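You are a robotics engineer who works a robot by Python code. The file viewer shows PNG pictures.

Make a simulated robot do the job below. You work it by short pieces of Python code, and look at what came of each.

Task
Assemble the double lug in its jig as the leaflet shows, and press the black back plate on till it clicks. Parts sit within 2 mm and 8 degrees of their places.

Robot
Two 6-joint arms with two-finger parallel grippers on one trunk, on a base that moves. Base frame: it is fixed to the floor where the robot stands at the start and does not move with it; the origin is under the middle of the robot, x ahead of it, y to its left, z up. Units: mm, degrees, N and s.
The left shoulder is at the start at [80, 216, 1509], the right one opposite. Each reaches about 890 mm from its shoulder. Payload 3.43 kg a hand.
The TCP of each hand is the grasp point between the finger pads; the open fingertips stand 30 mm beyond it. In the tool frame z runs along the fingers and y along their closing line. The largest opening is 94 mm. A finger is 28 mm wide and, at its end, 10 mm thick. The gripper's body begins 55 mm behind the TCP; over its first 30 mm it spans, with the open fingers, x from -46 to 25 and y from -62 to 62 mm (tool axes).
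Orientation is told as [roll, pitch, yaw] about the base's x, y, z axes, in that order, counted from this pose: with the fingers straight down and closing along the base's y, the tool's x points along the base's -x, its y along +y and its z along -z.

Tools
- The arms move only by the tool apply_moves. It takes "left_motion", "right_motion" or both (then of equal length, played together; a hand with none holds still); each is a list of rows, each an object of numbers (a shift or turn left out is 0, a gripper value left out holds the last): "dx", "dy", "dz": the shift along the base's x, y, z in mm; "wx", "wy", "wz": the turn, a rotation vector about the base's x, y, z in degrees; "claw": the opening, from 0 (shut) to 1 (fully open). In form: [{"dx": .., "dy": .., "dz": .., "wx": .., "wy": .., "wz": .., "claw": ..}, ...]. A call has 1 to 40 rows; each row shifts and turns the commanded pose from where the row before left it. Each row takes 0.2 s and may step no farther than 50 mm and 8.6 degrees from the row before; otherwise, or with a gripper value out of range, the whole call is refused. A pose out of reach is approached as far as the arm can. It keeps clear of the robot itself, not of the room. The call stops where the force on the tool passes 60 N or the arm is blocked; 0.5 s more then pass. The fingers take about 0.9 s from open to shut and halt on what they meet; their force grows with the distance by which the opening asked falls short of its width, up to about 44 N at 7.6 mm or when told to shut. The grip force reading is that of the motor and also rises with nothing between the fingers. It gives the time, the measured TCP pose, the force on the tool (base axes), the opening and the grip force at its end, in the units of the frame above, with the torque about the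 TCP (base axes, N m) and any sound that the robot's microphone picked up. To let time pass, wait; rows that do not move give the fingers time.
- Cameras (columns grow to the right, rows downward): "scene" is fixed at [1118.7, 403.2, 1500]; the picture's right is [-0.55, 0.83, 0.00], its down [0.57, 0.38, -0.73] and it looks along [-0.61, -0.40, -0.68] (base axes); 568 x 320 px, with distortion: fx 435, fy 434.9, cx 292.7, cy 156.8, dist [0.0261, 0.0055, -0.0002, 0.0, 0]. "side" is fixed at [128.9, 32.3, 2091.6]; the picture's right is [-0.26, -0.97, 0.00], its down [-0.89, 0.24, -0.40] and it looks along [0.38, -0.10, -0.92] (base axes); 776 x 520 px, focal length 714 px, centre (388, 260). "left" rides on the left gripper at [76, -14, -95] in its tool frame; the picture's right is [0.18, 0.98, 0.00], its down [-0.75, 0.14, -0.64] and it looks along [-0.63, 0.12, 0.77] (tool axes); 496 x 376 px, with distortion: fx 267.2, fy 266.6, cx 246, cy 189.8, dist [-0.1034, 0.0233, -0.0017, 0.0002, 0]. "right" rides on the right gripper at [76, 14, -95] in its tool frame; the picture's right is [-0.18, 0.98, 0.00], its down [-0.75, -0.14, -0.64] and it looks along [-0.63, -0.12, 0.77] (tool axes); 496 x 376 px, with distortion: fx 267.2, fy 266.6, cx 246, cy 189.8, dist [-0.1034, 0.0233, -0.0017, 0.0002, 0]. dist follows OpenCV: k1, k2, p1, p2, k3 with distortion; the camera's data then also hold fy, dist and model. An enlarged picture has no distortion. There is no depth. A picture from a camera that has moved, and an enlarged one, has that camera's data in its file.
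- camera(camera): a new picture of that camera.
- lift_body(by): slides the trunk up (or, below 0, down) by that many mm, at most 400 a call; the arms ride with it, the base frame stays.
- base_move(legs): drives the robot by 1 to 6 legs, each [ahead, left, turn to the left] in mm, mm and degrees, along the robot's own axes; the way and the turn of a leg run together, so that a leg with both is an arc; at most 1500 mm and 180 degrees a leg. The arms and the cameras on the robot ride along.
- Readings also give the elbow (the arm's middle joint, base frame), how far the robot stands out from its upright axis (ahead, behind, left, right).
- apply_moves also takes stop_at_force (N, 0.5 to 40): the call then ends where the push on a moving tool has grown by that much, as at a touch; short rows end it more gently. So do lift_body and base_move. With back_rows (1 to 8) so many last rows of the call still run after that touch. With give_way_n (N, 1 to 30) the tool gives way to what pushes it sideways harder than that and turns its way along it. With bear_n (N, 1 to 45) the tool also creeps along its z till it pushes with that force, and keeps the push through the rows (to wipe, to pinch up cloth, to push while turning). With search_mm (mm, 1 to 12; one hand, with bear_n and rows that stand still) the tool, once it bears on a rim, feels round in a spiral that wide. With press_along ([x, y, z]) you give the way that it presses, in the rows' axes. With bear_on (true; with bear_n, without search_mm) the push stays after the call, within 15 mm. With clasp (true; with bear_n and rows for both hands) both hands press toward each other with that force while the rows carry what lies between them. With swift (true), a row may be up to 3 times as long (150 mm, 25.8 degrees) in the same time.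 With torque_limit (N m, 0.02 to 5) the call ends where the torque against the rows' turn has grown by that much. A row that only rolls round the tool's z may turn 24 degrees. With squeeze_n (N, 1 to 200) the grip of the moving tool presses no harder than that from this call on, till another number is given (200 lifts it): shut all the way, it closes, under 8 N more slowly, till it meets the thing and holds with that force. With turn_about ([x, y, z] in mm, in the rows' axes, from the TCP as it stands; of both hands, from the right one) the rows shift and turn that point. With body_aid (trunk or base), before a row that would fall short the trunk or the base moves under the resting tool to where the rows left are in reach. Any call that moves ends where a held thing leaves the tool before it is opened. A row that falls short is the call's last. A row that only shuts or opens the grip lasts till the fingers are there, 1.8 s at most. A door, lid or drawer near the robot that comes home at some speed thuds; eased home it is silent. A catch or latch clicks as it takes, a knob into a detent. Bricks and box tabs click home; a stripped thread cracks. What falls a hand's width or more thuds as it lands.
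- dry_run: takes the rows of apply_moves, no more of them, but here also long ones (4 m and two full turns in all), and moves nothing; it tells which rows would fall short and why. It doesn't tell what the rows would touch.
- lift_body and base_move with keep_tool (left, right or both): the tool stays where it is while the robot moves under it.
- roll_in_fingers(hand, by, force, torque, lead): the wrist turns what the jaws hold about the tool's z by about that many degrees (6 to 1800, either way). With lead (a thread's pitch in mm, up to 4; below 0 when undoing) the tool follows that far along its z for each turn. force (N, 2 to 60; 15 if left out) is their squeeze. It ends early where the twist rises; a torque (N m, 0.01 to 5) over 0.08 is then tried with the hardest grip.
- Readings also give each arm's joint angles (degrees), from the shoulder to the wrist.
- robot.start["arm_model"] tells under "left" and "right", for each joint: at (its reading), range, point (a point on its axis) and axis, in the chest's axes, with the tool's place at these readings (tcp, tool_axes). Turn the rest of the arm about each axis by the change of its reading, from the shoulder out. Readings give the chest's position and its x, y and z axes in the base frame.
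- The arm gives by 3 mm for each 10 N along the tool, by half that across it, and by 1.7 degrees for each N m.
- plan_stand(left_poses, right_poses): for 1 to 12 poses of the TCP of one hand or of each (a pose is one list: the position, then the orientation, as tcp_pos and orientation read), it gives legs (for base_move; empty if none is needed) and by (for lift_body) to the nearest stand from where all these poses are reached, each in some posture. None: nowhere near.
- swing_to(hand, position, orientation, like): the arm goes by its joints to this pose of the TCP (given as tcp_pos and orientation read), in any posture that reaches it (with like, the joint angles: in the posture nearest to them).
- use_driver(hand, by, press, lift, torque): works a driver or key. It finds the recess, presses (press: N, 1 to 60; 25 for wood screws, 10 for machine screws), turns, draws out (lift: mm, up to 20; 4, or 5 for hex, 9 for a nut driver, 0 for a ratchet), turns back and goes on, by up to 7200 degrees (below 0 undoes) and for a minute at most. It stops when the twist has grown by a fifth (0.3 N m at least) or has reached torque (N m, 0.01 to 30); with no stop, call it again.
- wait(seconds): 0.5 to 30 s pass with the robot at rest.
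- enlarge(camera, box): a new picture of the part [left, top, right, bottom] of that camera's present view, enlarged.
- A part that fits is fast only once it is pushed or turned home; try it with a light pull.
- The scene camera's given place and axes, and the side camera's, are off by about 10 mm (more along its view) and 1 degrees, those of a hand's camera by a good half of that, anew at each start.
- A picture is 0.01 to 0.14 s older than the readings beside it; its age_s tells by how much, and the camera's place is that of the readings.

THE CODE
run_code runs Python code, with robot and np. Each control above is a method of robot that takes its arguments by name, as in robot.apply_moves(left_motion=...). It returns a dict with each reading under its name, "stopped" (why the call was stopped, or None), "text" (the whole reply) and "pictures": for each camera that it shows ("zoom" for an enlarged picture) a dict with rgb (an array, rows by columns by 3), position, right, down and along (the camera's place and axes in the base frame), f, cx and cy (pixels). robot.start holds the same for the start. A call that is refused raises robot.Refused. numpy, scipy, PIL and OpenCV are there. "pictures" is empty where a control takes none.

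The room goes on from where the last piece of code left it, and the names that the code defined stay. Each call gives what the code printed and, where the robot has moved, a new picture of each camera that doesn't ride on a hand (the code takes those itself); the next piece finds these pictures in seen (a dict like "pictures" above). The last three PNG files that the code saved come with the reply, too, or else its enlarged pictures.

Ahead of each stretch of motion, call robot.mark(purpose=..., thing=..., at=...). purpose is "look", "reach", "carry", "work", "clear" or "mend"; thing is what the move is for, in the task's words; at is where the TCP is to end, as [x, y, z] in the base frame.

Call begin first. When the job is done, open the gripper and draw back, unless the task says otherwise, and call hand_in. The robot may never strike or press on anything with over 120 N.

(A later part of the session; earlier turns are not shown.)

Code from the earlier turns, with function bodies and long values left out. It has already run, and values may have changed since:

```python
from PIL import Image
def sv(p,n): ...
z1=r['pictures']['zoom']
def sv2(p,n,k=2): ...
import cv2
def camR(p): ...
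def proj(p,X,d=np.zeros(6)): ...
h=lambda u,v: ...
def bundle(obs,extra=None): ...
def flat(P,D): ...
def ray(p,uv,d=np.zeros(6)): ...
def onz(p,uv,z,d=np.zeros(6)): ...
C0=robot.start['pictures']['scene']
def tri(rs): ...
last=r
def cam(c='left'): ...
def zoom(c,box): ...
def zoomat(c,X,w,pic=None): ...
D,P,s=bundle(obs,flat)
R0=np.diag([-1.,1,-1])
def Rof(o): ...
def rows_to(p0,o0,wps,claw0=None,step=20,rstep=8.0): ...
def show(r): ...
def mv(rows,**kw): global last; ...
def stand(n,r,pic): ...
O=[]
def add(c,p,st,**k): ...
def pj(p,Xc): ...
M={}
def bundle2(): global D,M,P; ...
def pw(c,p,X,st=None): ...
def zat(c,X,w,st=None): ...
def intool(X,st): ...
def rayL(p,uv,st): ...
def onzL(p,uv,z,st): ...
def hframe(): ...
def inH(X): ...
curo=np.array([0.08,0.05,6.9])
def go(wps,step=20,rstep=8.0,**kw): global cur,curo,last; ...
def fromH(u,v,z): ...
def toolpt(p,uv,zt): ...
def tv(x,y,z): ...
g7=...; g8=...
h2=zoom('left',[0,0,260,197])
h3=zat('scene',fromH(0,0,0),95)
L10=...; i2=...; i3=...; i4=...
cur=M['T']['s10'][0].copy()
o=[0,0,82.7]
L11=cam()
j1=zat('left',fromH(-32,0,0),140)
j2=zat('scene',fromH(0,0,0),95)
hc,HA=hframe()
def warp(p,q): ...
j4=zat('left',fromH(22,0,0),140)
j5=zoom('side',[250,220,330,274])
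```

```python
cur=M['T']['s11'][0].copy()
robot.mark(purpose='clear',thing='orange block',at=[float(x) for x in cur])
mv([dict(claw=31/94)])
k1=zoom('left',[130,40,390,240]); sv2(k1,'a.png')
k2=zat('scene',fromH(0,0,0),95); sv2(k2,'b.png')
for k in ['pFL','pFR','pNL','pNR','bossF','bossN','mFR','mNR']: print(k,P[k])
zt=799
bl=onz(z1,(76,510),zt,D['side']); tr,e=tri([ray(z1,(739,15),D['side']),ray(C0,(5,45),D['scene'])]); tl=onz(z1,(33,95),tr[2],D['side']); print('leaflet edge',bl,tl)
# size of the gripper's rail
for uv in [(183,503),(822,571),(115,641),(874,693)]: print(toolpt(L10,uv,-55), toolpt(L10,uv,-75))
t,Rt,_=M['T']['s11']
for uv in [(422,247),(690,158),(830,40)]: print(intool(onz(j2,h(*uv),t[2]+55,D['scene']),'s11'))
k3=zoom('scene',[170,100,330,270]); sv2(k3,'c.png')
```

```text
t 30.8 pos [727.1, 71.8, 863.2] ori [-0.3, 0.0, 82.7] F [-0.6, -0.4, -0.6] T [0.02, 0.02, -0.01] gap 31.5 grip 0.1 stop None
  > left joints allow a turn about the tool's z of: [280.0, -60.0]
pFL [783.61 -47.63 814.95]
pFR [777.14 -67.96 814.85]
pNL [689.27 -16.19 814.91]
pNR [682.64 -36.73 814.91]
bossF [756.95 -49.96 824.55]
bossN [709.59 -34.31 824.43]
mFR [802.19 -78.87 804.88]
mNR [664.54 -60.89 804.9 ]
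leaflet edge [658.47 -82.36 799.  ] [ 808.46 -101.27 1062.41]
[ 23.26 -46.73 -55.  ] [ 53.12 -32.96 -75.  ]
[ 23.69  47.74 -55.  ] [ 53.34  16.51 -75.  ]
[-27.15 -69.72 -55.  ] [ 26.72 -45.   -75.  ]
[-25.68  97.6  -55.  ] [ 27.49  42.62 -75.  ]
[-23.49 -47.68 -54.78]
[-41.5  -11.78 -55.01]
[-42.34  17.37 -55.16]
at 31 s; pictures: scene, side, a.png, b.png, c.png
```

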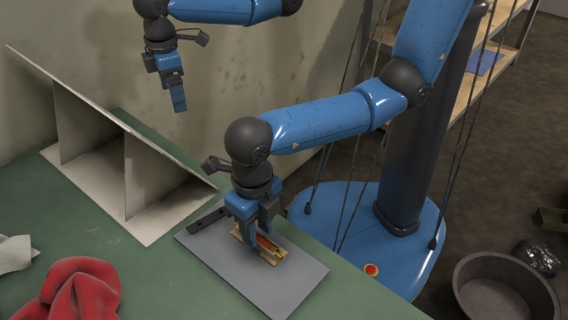

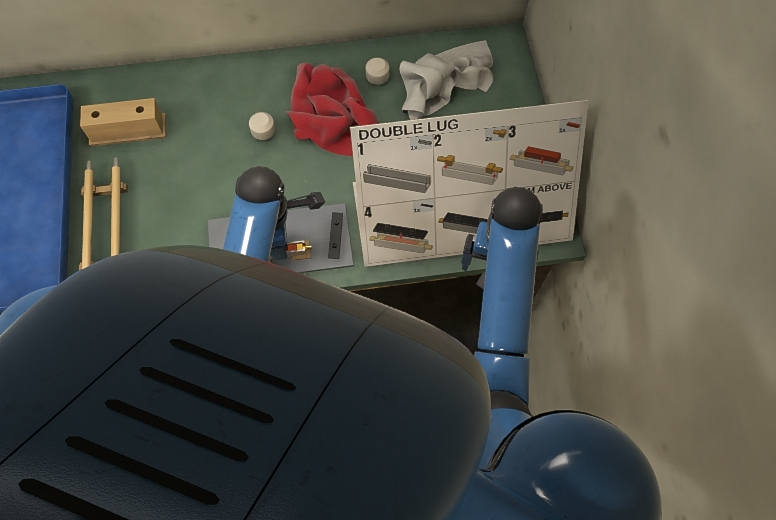

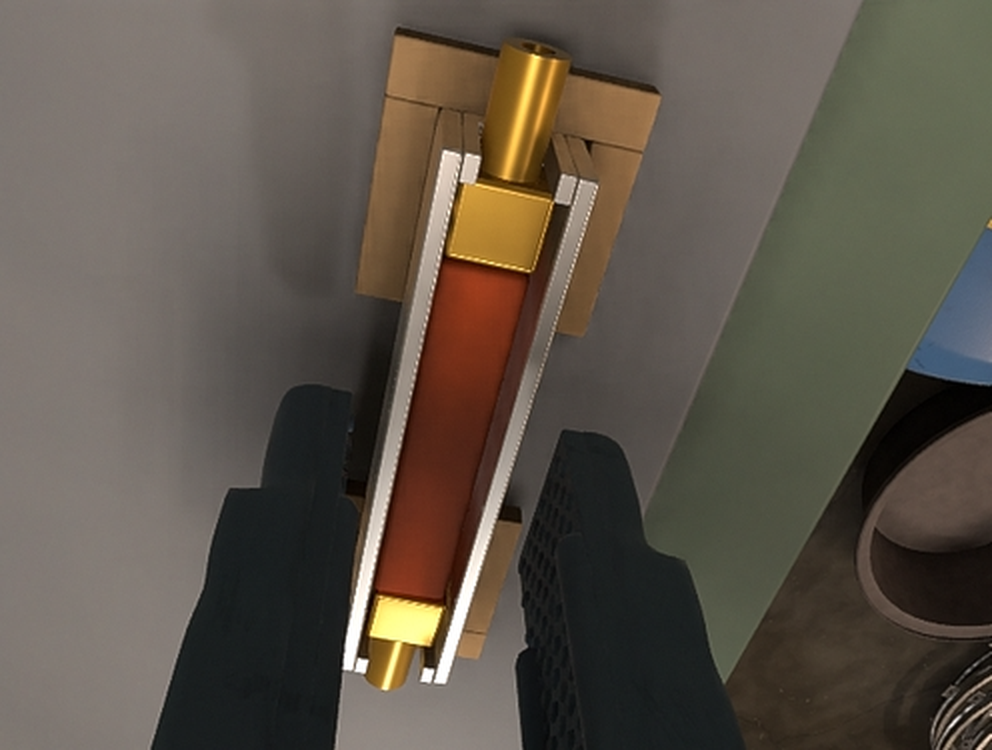

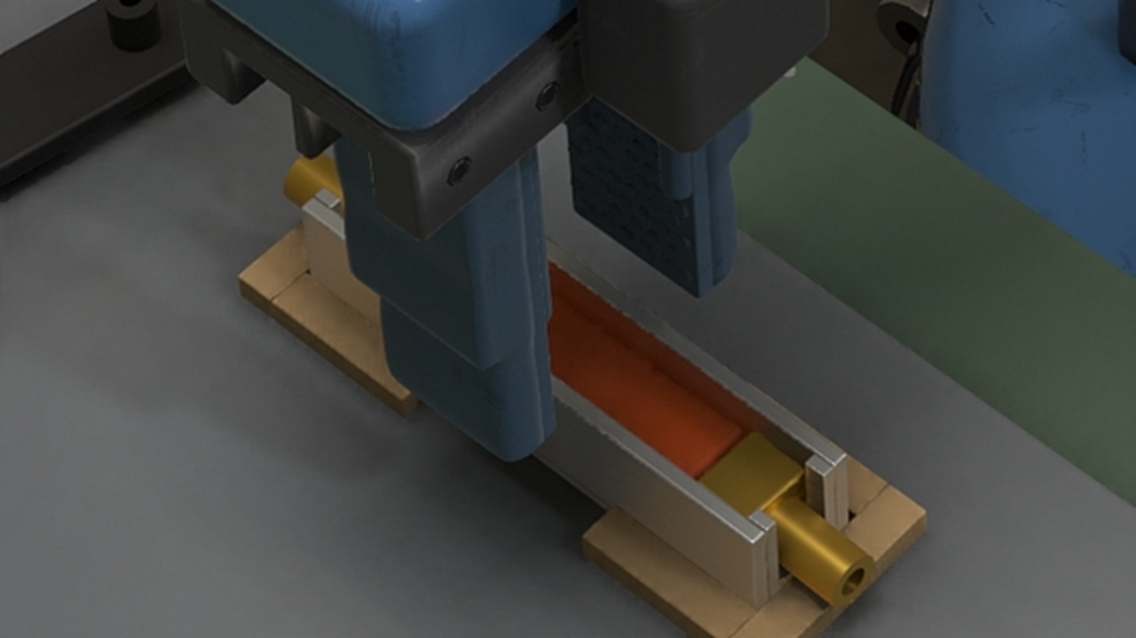

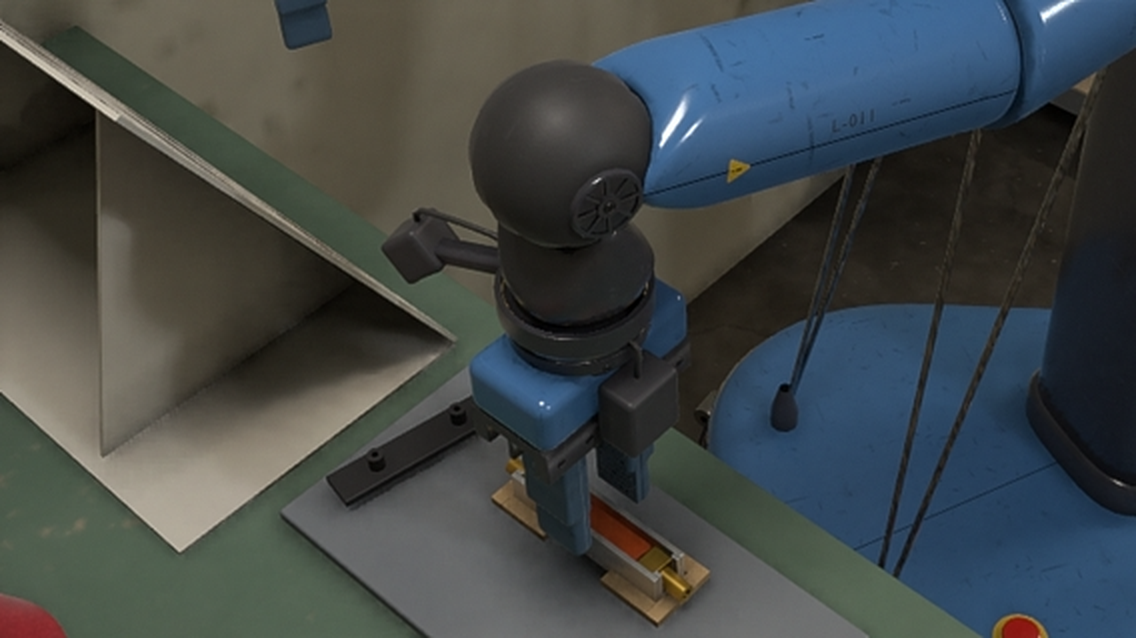

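```python
pc=(P['bossF']+P['bossN'])/2; pc[2]=814.9
ang=np.degrees(np.arctan2(*(P['bossF']-P['bossN'])[1::-1])); YP=ang-90; print(pc,ang,YP)
xd=Rof([0,0,YP]).as_matrix()@R0@[1,0,0]
gp=pc+6.5*xd+[0,0,31.3]; print(gp)
pre=gp+[0,0,20]+3*xd
mid=(cur+pre)/2+[0,0,16]
wps=[(cur+[0,-3,9],[0,0,76],70),(mid,[0,0,-15]),(pre,[0,0,YP])]
print(robot.dry_run(left_motion=rows_to(cur,curo,wps+[(gp,[0,0,YP])],rstep=8.5))['text'])
robot.mark(purpose='reach',thing='black back plate',at=[float(x) for x in gp])
go(wps,rstep=8.5)
L12=cam(); stand('s12',last,L12)
m1=zat('left',pc+[0,10,0],280); sv2(m1,'a.png')
m2=zoom('left',[130,0,390,197]); sv2(m2,'b.png')
m3=zoom('side',[300,160,420,270]); sv(m3,'c.png')
```

```text
[733.27 -42.13 814.9 ] -18.285476093055138 -108.28547609305514
[735.31 -35.96 846.2 ]
every row is in reach
t 35.7 pos [736.3, -34.8, 866.3] ori [-0.2, 0.0, -108.5] F [1.0, -0.1, -0.8] T [0.0, -0.01, -0.02] gap 70.4 grip 0.0 stop None
  > left joints allow a turn about the tool's z of: [100.0, -240.0]
at 36 s; pictures: scene, side, a.png, b.png, c.png
```

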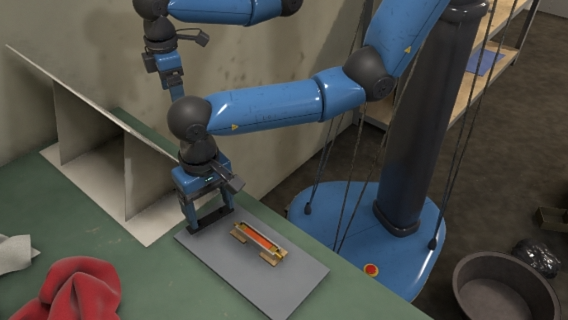

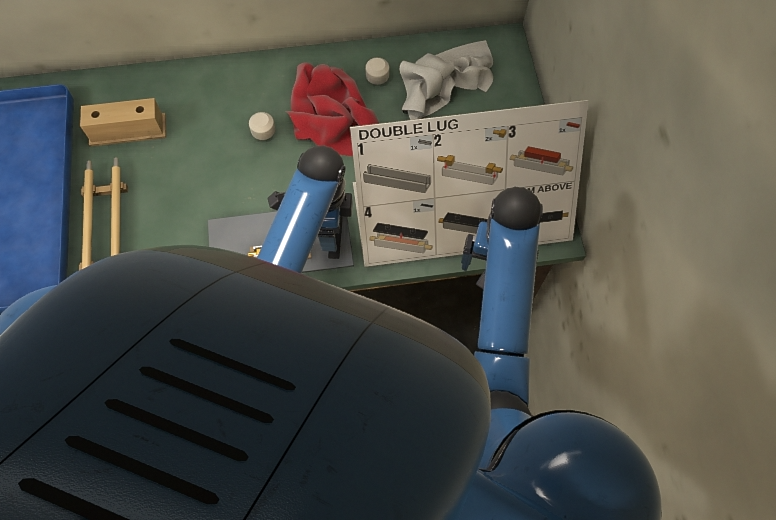

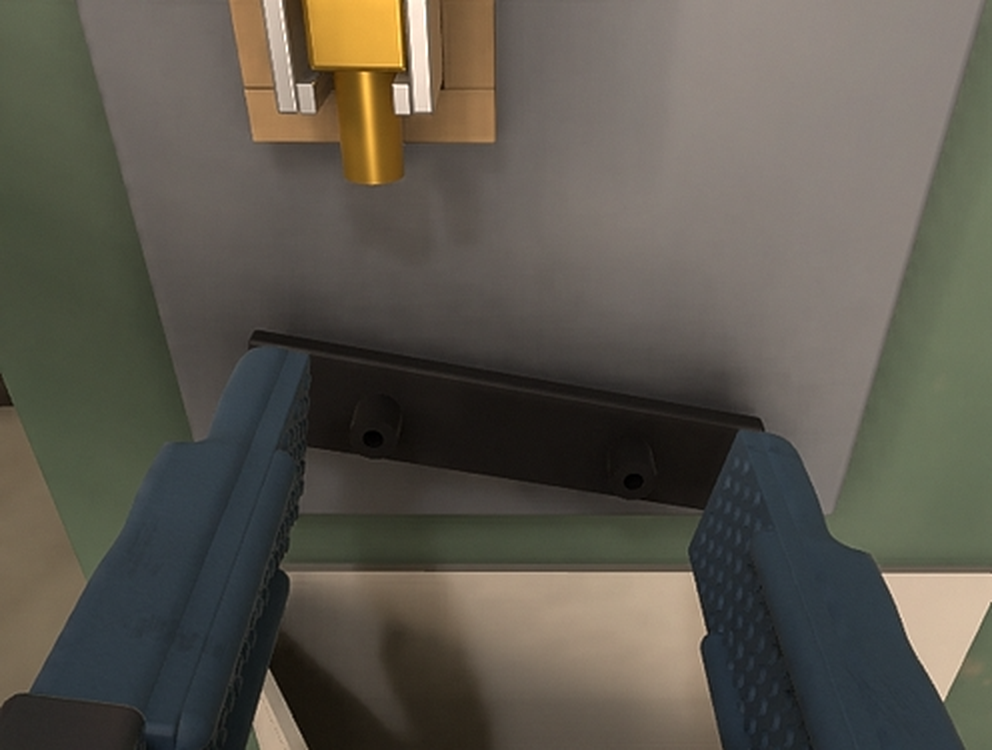

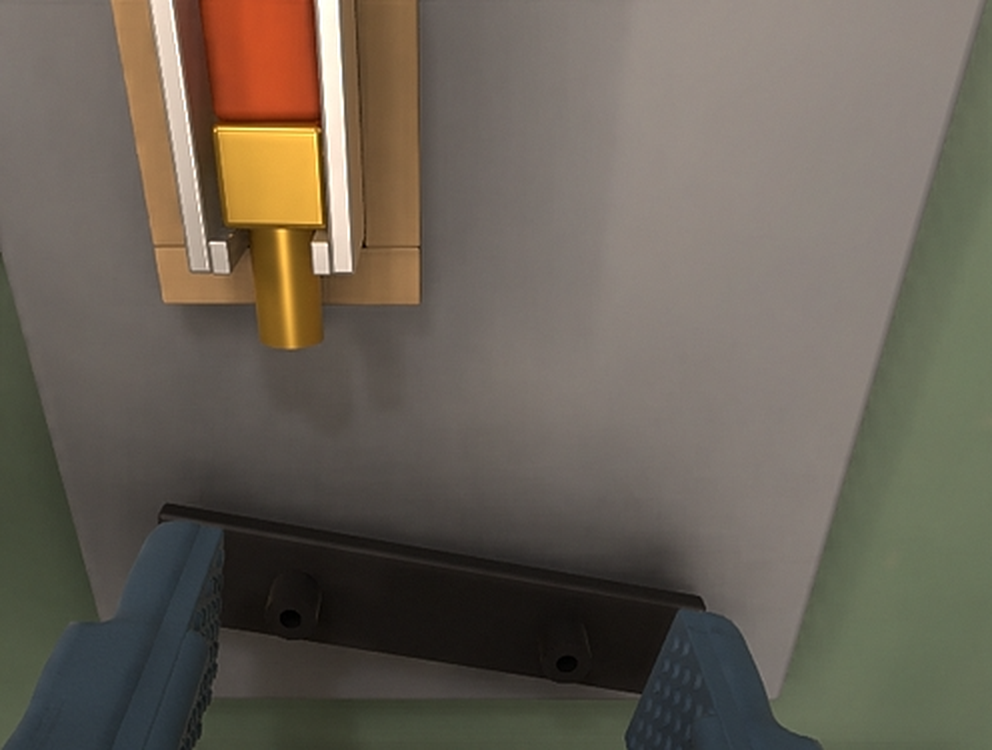

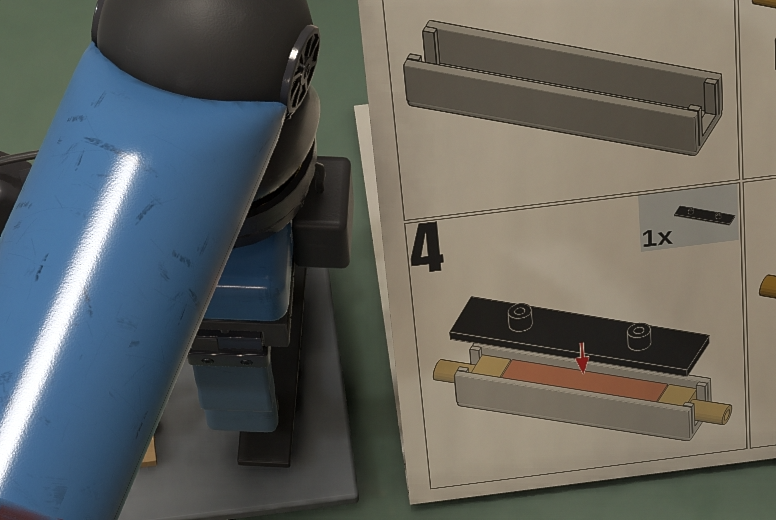

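```python
add('left',m2,'s12',jNR=(163,303),jFR=(420,304),kNR=(189,272),kFR=(352,273),bossN=(290,617),bossF=(567,663),pNL=(157,519),pFL=(707,609),aN=(213,123),aF=(321,123))
add('left',m1,'s12',bossN=(373,438),bossF=(633,481),Fpm=(309,353),Fpp=(738,430),Fmp=(688,551),mFR=(833,515))
bundle2(); hc,HA=hframe()
for k in ['pFL','pFR','pNL','pNR','bossF','bossN']: print(k,P[k],intool(P[k],'s12'))
print('leaflet base edge',inH(onzL(m1,(500,570),799,'s12')))
for k in ['kFR','kNR','kFL','kNL']: print(k,inH(P[k]))
```

```text
cost 108.1 mount [ 85.99 -17.82 -97.12] [-0.41 -0.56  0.43] w 13.74 y0 0.73 bad [('hNR', 'side', None, np.float64(3.8)), ('hNL', 'left', 's0', np.float64(3.6)), ('hFR', 'left', 's0', np.float64(3.9)), ('jNL', 'left', 's0', np.float64(2.7)), ('pNL', 'left', 's12', np.float64(2.6))]
s0 [ 534.23  349.95 1072.15] [-0.17  0.15 -0.05  0.04  0.01 -0.03]
s1 [808.24 133.11 972.57] [ 0.24 -0.99  0.37 -0.   -0.02  0.13]
s2 [799.4  134.61 865.19] [-0.3   0.31  0.09  0.03  0.05 -0.  ]
s3 [796.31 135.86 846.1 ] [ 0.71 -0.44 -0.   -0.   -0.02 -0.03]
s4 [722.03  37.63 874.29] [ 0.13 -0.27 -0.51  0.    0.02 -0.01]
s5 [722.43  37.76 859.74] [ 0.43 -0.14  0.34 -0.03 -0.01  0.01]
s6 [697.5  106.9  865.42] [-0.3   0.4  -0.48  0.03 -0.03 -0.02]
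s7 [733.25 115.42 873.48] [-0.75 -1.38  0.08 -0.01  0.02 -0.02]
s8 [731.99 115.95 859.98] [-0.51  0.55  0.78 -0.01 -0.   -0.  ]
s9 [758.48 183.08 858.87] [-0.52 -0.32 -0.43 -0.02 -0.02  0.  ]
s10 [727.26  71.23 874.97] [-0.24 -1.27  0.27 -0.01 -0.01 -0.  ]
s11 [727.24  71.42 861.88] [ 0.04  0.22 -0.12 -0.01 -0.01  0.03]
s12 [736.16 -34.91 866.01] [-0.14 -0.11 -0.29 -0.01  0.01 -0.01]
pFL [783.76 -47.7  815.17] [ 2.97 49.38 50.67]
pFR [777.23 -68.05 815.06] [-18.4   49.65  50.77]
pNL [689.27 -16.44 815.13] [  2.62 -50.14  51.07]
pNR [682.69 -36.88 815.12] [-18.86 -49.89  51.07]
bossF [757.02 -50.03 824.65] [-7.72 24.73 41.27]
bossN [709.62 -34.4  824.51] [ -7.95 -25.18  41.6 ]
leaflet base edge [-162.08   19.4   -29.96]
kFR [-49.75  10.93   0.34]
kNR [-49.6  -10.69  -0.12]
kFL [49.82 11.36 -0.34]
kNL [ 49.93 -10.22  -0.34]
at 36 s; pictures: none, as the robot has not moved
```

```python
cur=M['T']['s12'][0].copy(); op=[0,0,YP+0.25]
go([(cur+tv(-2.1,-0.2,14),op),(cur+tv(-2.1,-0.2,19.5),op)],step=7.5)
if abs(last['left_ft_force'][2])<4:
    mv([dict(claw=0)],squeeze_n=24)
L13=cam(); stand('s13',last,L13)
n1=zoom('left',[130,20,390,217]); sv2(n1,'a.png')
n2=zat('scene',pc,95); sv2(n2,'b.png')
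```

```text
t 36.6 pos [735.6, -35.9, 847.2] ori [-0.2, -0.1, -108.3] F [0.1, -0.1, -0.2] T [0.02, -0.02, -0.03] gap 70.4 grip 0.0 stop None
  > left joints allow a turn about the tool's z of: [100.0, -240.0]
t 37.9 pos [735.7, -35.9, 847.3] ori [-0.1, -0.2, -107.9] F [-1.0, -1.1, 1.9] T [-0.01, -0.02, -0.01] gap 58.0 grip 21.6 stop None
  > left joints allow a turn about the tool's z of: [100.0, -240.0]
at 38 s; pictures: scene, side, a.png, b.png
```

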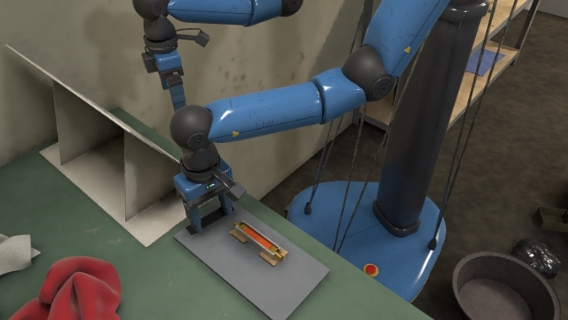

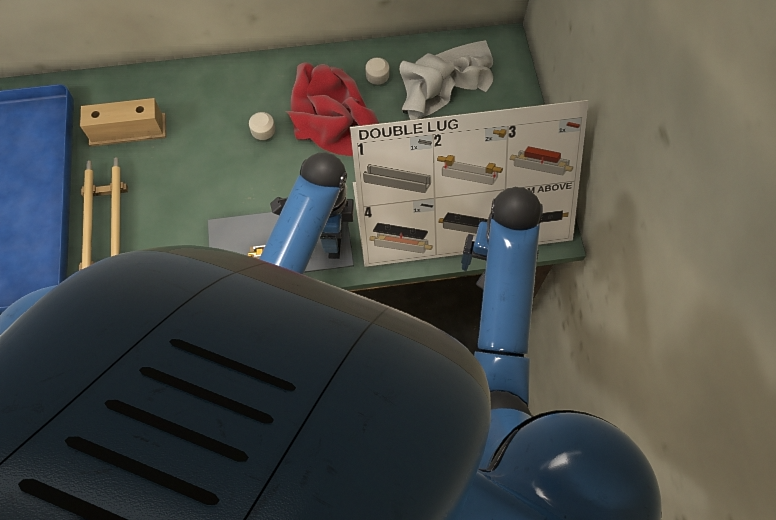

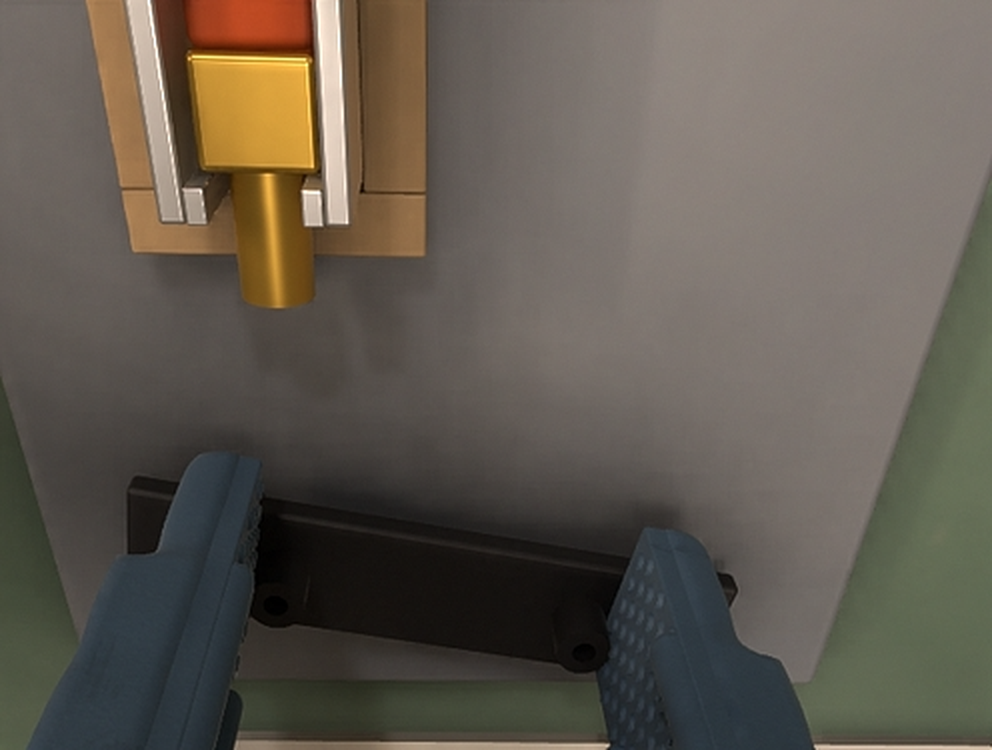

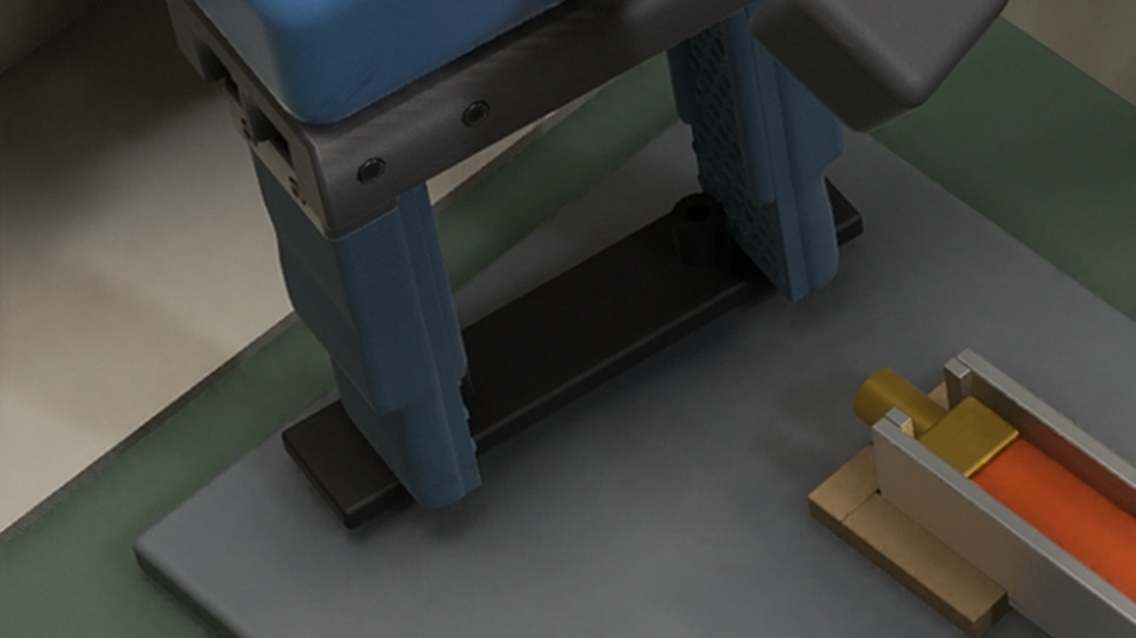

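```python
bN_,bF_=toolpt(n1,(275,605),21.9),toolpt(n1,(584,653),21.9); print(bN_,bF_)
pm=(bN_+bF_)/2; YQ=82.35-90
tg=fromH(0.1-pm[1],0.35+pm[0],46)
robot.mark(purpose='carry',thing='black back plate',at=[float(x) for x in tg-[0,0,8]])
U=HA[0]
go([(cur+2.5*U+[0,0,16],op),(cur+12*U+[0,0,32],op),(cur+38*U+[-4,0,38],[0,0,YP+16]),(tg-4*U+[0,0,5],[0,0,YQ-6]),(tg,[0,0,YQ])])
L14=cam(); stand('s14',last,L14)
q1=zoom('left',[110,40,410,267]); sv2(q1,'a.png')
q2=zat('scene',fromH(0,0,0),95); sv2(q2,'b.png')
```

```text
[ -6.47 -25.02  21.9 ] [-6.43 24.96 21.9 ]
t 41.3 pos [720.2, 73.6, 872.8] ori [-0.2, -0.1, -8.0] F [0.7, 0.6, 0.0] T [-0.01, -0.01, 0.0] gap 58.0 grip 21.3 stop None
  > left joints allow a turn about the tool's z of: [190.0, -150.0]
at 41 s; pictures: scene, side, a.png, b.png
```

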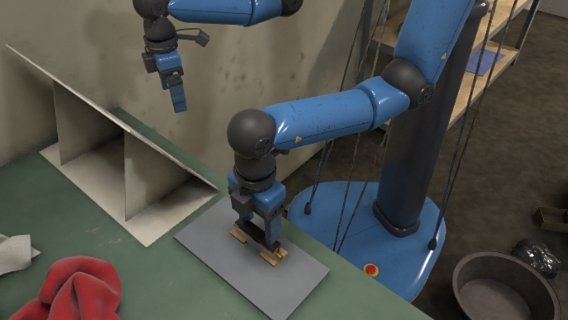

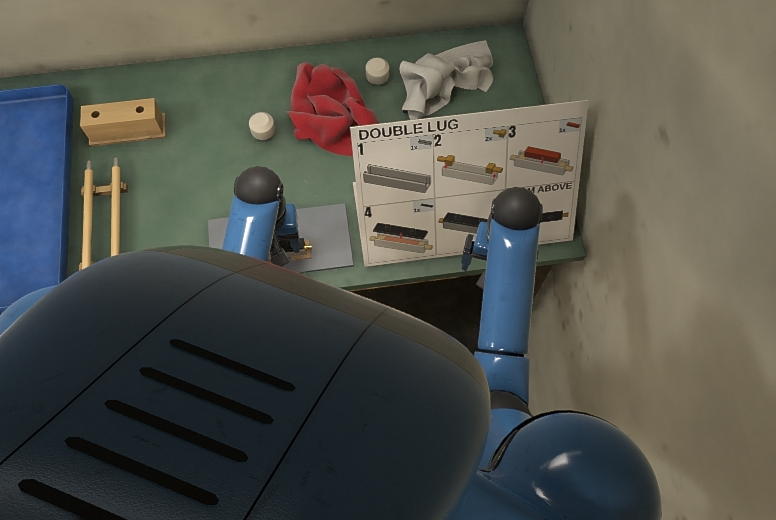

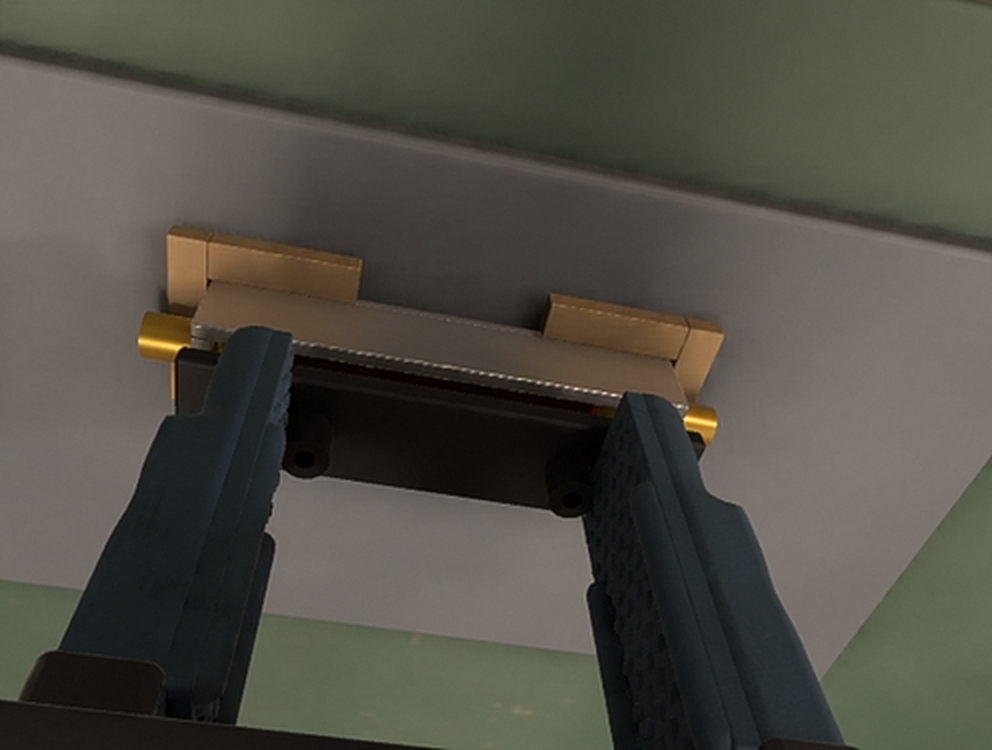

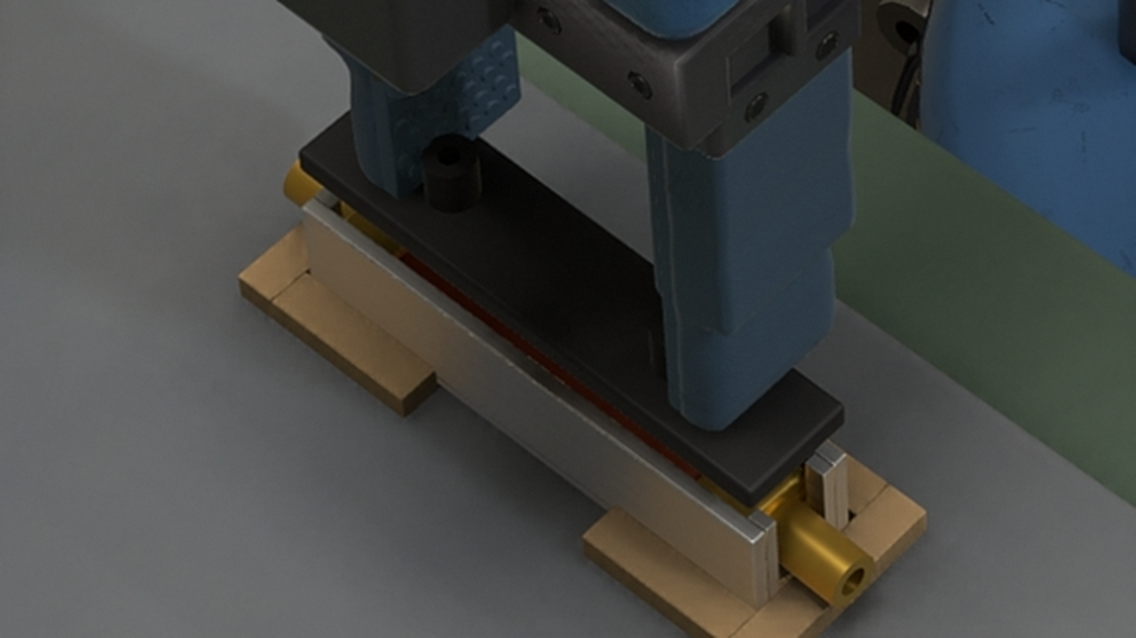

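```python
add('left',n1,'s13',jNR=(133,252),jFR=(426,257),kNR=(161,223),kFR=(349,226),TbossR=(275,605),TbossL=(584,653))
add('scene',n2,'s13',TbossR=(697,213),Fpm=(792,304),Fpp=(481,484))
add('left',q1,'s14',jNR=(167,233),jNL=(725,334),jiNR=(361,267),jiNL=(549,305),kNR=(191,323),kNL=(689,407),TbossR=(304,459),TbossL=(570,500))
add('scene',q2,'s14',TbossR=(449,156),Fmm=(398,199),Fpm=(522,100))
P['TbossR']=np.array([-6.4,-25,22.]);P['TbossL']=np.array([-6.4,25,22.])
O[:]=[x for x in O if x[0]!='TbossL']
bundle2(); hc,HA=hframe()
print(P['TbossR']); zb=P['TbossR'][2]
print(toolpt(q1,(304,459),zb),toolpt(q1,(570,500),zb))
K={k:intool(P[k],'s14') for k in ['kFR','kNR','kFL','kNL']}; print(K, np.mean(list(K.values()),0))
t=M['T']['s14'][0]
for uv in [(299,153),(752,494),(845,408)]: print('plate corner',intool(onz(q2,h(*uv),t[2]-zb-9.5,D['scene']),'s14'))
print('plate near edge',toolpt(n1,(126,493),zb+9.5),toolpt(n1,(739,590),zb+9.5))
```

```text
cost 118.8 mount [ 85.96 -17.91 -97.27] [-0.43 -0.59  0.47] w 13.7 y0 0.75 bad [('hNR', 'side', None, np.float64(3.9)), ('hNL', 'left', 's0', np.float64(3.7)), ('hFR', 'left', 's0', np.float64(3.9)), ('jNL', 'left', 's0', np.float64(2.7)), ('pNL', 'left', 's12', np.float64(2.6))]
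s0 [ 534.27  349.9  1072.11] [-0.13  0.1  -0.09  0.04  0.01 -0.07]
s1 [808.22 133.14 972.55] [ 0.22 -0.96  0.35 -0.   -0.02  0.11]
s2 [799.34 134.66 865.18] [-0.36  0.36  0.08  0.02  0.04 -0.01]
s3 [796.23 135.9  846.1 ] [ 0.63 -0.4   0.   -0.   -0.02 -0.03]
s4 [721.96  37.64 874.31] [ 0.06 -0.26 -0.49  0.    0.02 -0.02]
s5 [722.36  37.76 859.75] [ 0.36 -0.14  0.35 -0.03 -0.01  0.01]
s6 [697.42 106.9  865.41] [-0.38  0.4  -0.49  0.03 -0.03 -0.03]
s7 [733.11 115.42 873.46] [-0.89 -1.38  0.06 -0.01  0.01 -0.01]
s8 [731.86 115.92 860.02] [-0.64  0.52  0.82 -0.01 -0.01 -0.  ]
s9 [758.37 183.11 858.85] [-0.63 -0.29 -0.45 -0.02 -0.02 -0.  ]
s10 [727.17  71.25 874.95] [-0.33 -1.25  0.25 -0.01 -0.01 -0.01]
s11 [727.15  71.43 861.88] [-0.05  0.23 -0.12 -0.01 -0.01  0.02]
s12 [736.16 -34.97 866.  ] [-0.14 -0.17 -0.3  -0.01  0.01 -0.02]
s13 [735.39 -36.04 846.78] [-0.31 -0.14 -0.52  0.02  0.    0.03]
s14 [720.52  72.59 873.76] [ 0.32 -1.01  0.96  0.    0.02  0.03]
[ -6.56 -25.    21.86]
[ -6.51 -24.97  21.86] [-6.36 24.57 21.86]
{'kFR': array([-17.7 , -49.89,  44.55]), 'kNR': array([  3.82, -50.06,  44.66]), 'kFL': array([-17.06,  49.68,  44.89]), 'kNL': array([ 4.48, 49.51, 44.81])} [-6.61 -0.19 44.72]
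plate corner [-17.01 -49.77  31.55]
plate corner [-17.13  49.96  31.21]
plate corner [ 3.82 50.   31.18]
plate near edge [  3.13 -49.99  31.36] [ 4.33 49.69 31.36]
at 41 s; pictures: none, as the robot has not moved
```

```python
cur=M['T']['s14'][0].copy(); oq=[0,0,YQ+0.3]
go([(cur+tv(-0.15,-0.15,3),oq),(cur+tv(-0.15,-0.15,9.6),oq)],step=3.1,stop_at_force=6)
L15=cam(); stand('s15',last,L15)
r1=zoom('left',[110,40,410,267]); sv2(r1,'a.png')
r2=zat('scene',fromH(0,0,0),95); sv2(r2,'b.png')
```

```text
t 42.5 pos [719.9, 72.2, 865.5] ori [-0.1, -0.1, -7.2] F [-0.8, 0.1, 2.4] T [0.0, -0.04, -0.04] gap 58.0 grip 21.8 stop None
  > left joints allow a turn about the tool's z of: [190.0, -150.0]
at 43 s; pictures: scene, side, a.png, b.png
```

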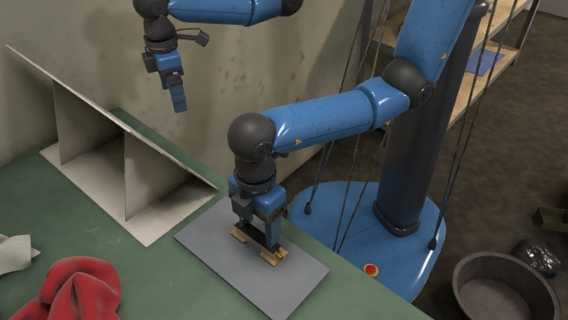

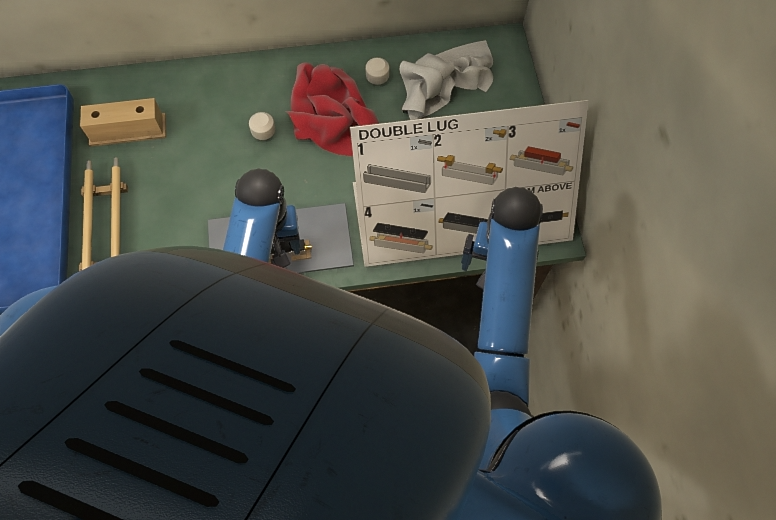

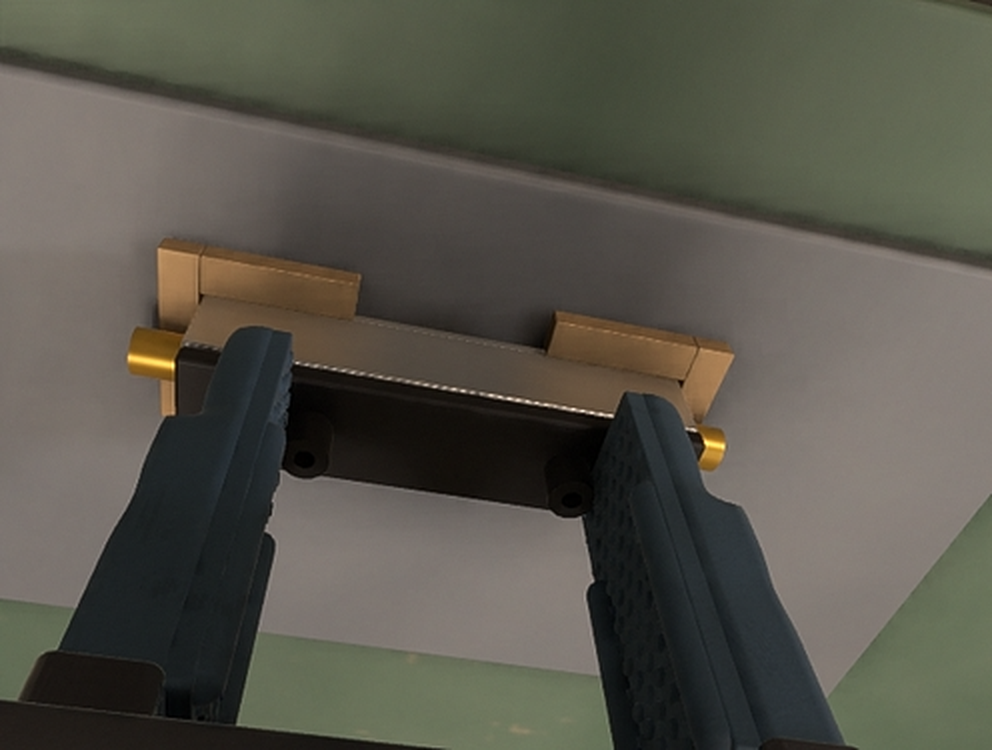

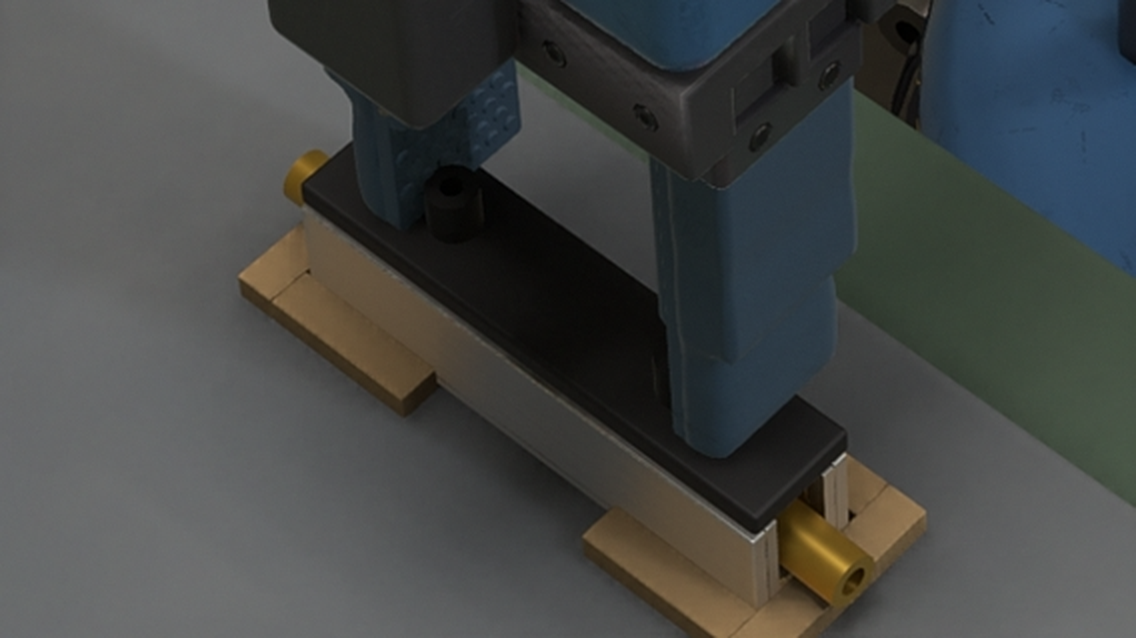

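```python
robot.mark(purpose='work',thing='black back plate',at=[float(x) for x in cur-[0,0,1.5]])
mv([dict(dz=-1.5)]*6,stop_at_force=28)
r3=zoom('left',[110,40,410,267]); sv2(r3,'a.png')
r4=zat('scene',fromH(0,0,0),95); sv2(r4,'b.png')
```

```text
t 44.0 pos [721.0, 73.4, 865.2] ori [-0.2, -0.5, -7.3] F [-1.5, 1.6, 19.8] T [0.12, 0.02, 0.0] gap 58.0 grip 22.1 stop None
  > left joints allow a turn about the tool's z of: [190.0, -150.0]
  > heard: snap
at 44 s; pictures: scene, side, a.png, b.png
```

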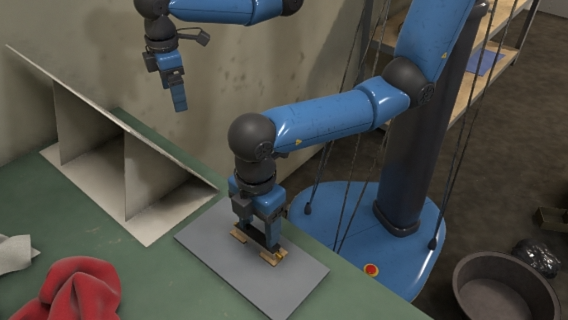

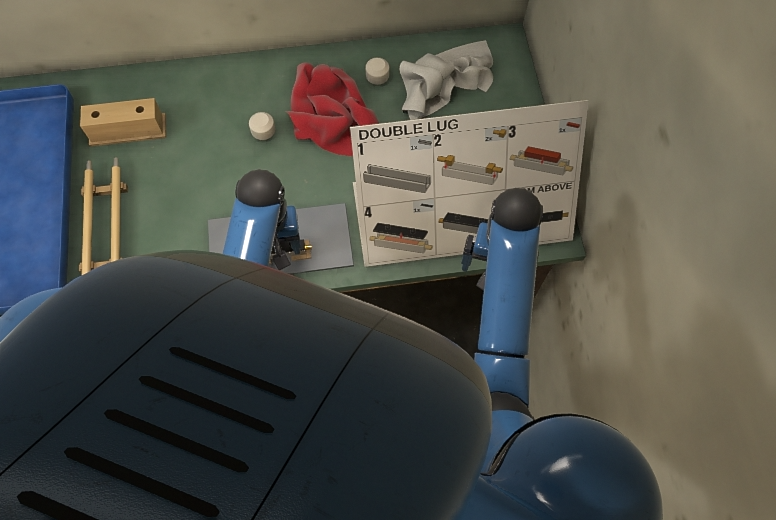

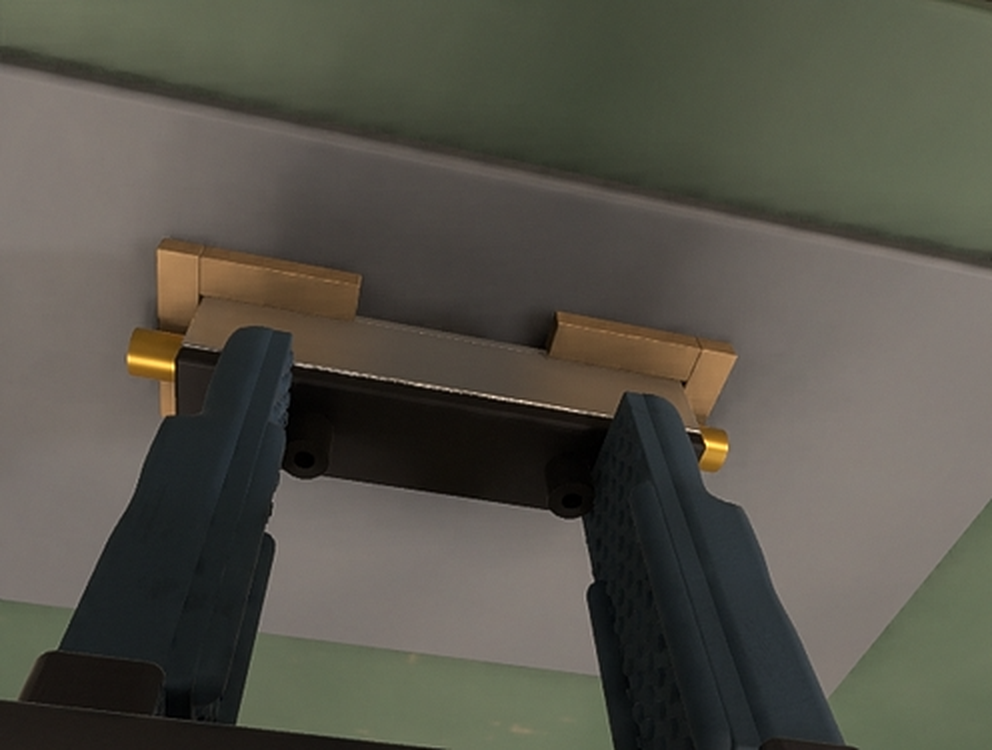

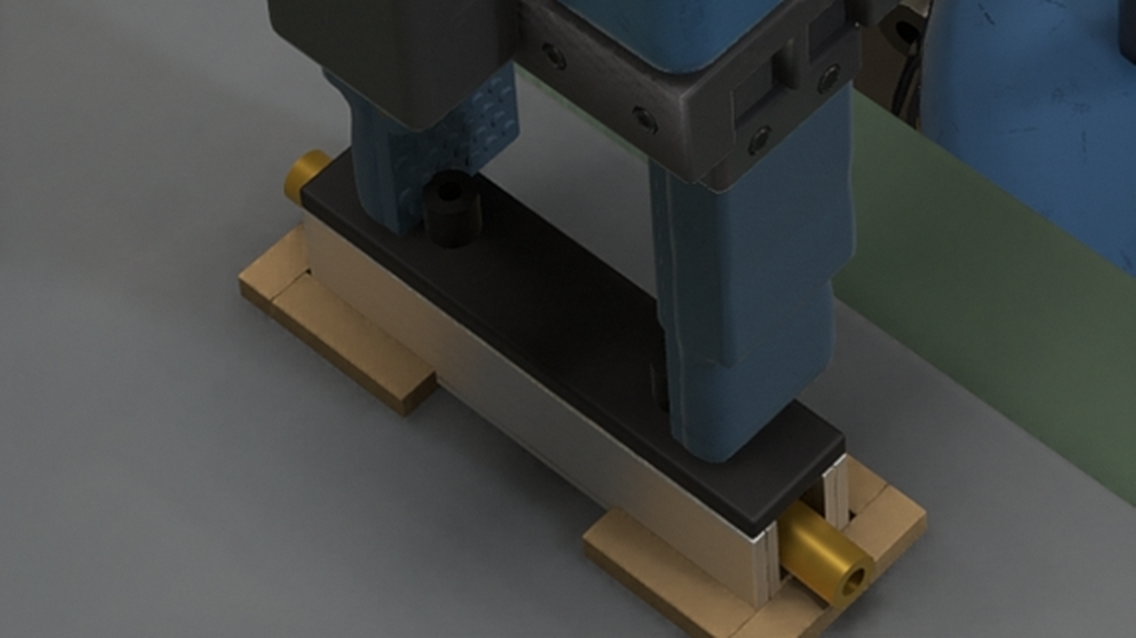

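```python
robot.mark(purpose='work',thing='black back plate (light pull to check)',at=[float(x) for x in cur+[0,0,2]])
mv([dict(dz=4),dict(dz=4),dict(dz=2),dict(dz=1.2)])
r5=zoom('left',[110,40,410,267]); sv2(r5,'a.png')
r6=zat('scene',fromH(0,0,0),95); sv2(r6,'b.png')
```

```text
t 45.0 pos [720.8, 72.0, 866.2] ori [-0.3, 0.0, -7.3] F [-0.8, -0.3, -1.7] T [0.01, 0.01, -0.02] gap 58.0 grip 21.3 stop None
  > left joints allow a turn about the tool's z of: [190.0, -150.0]
at 45 s; pictures: scene, side, a.png, b.png
```

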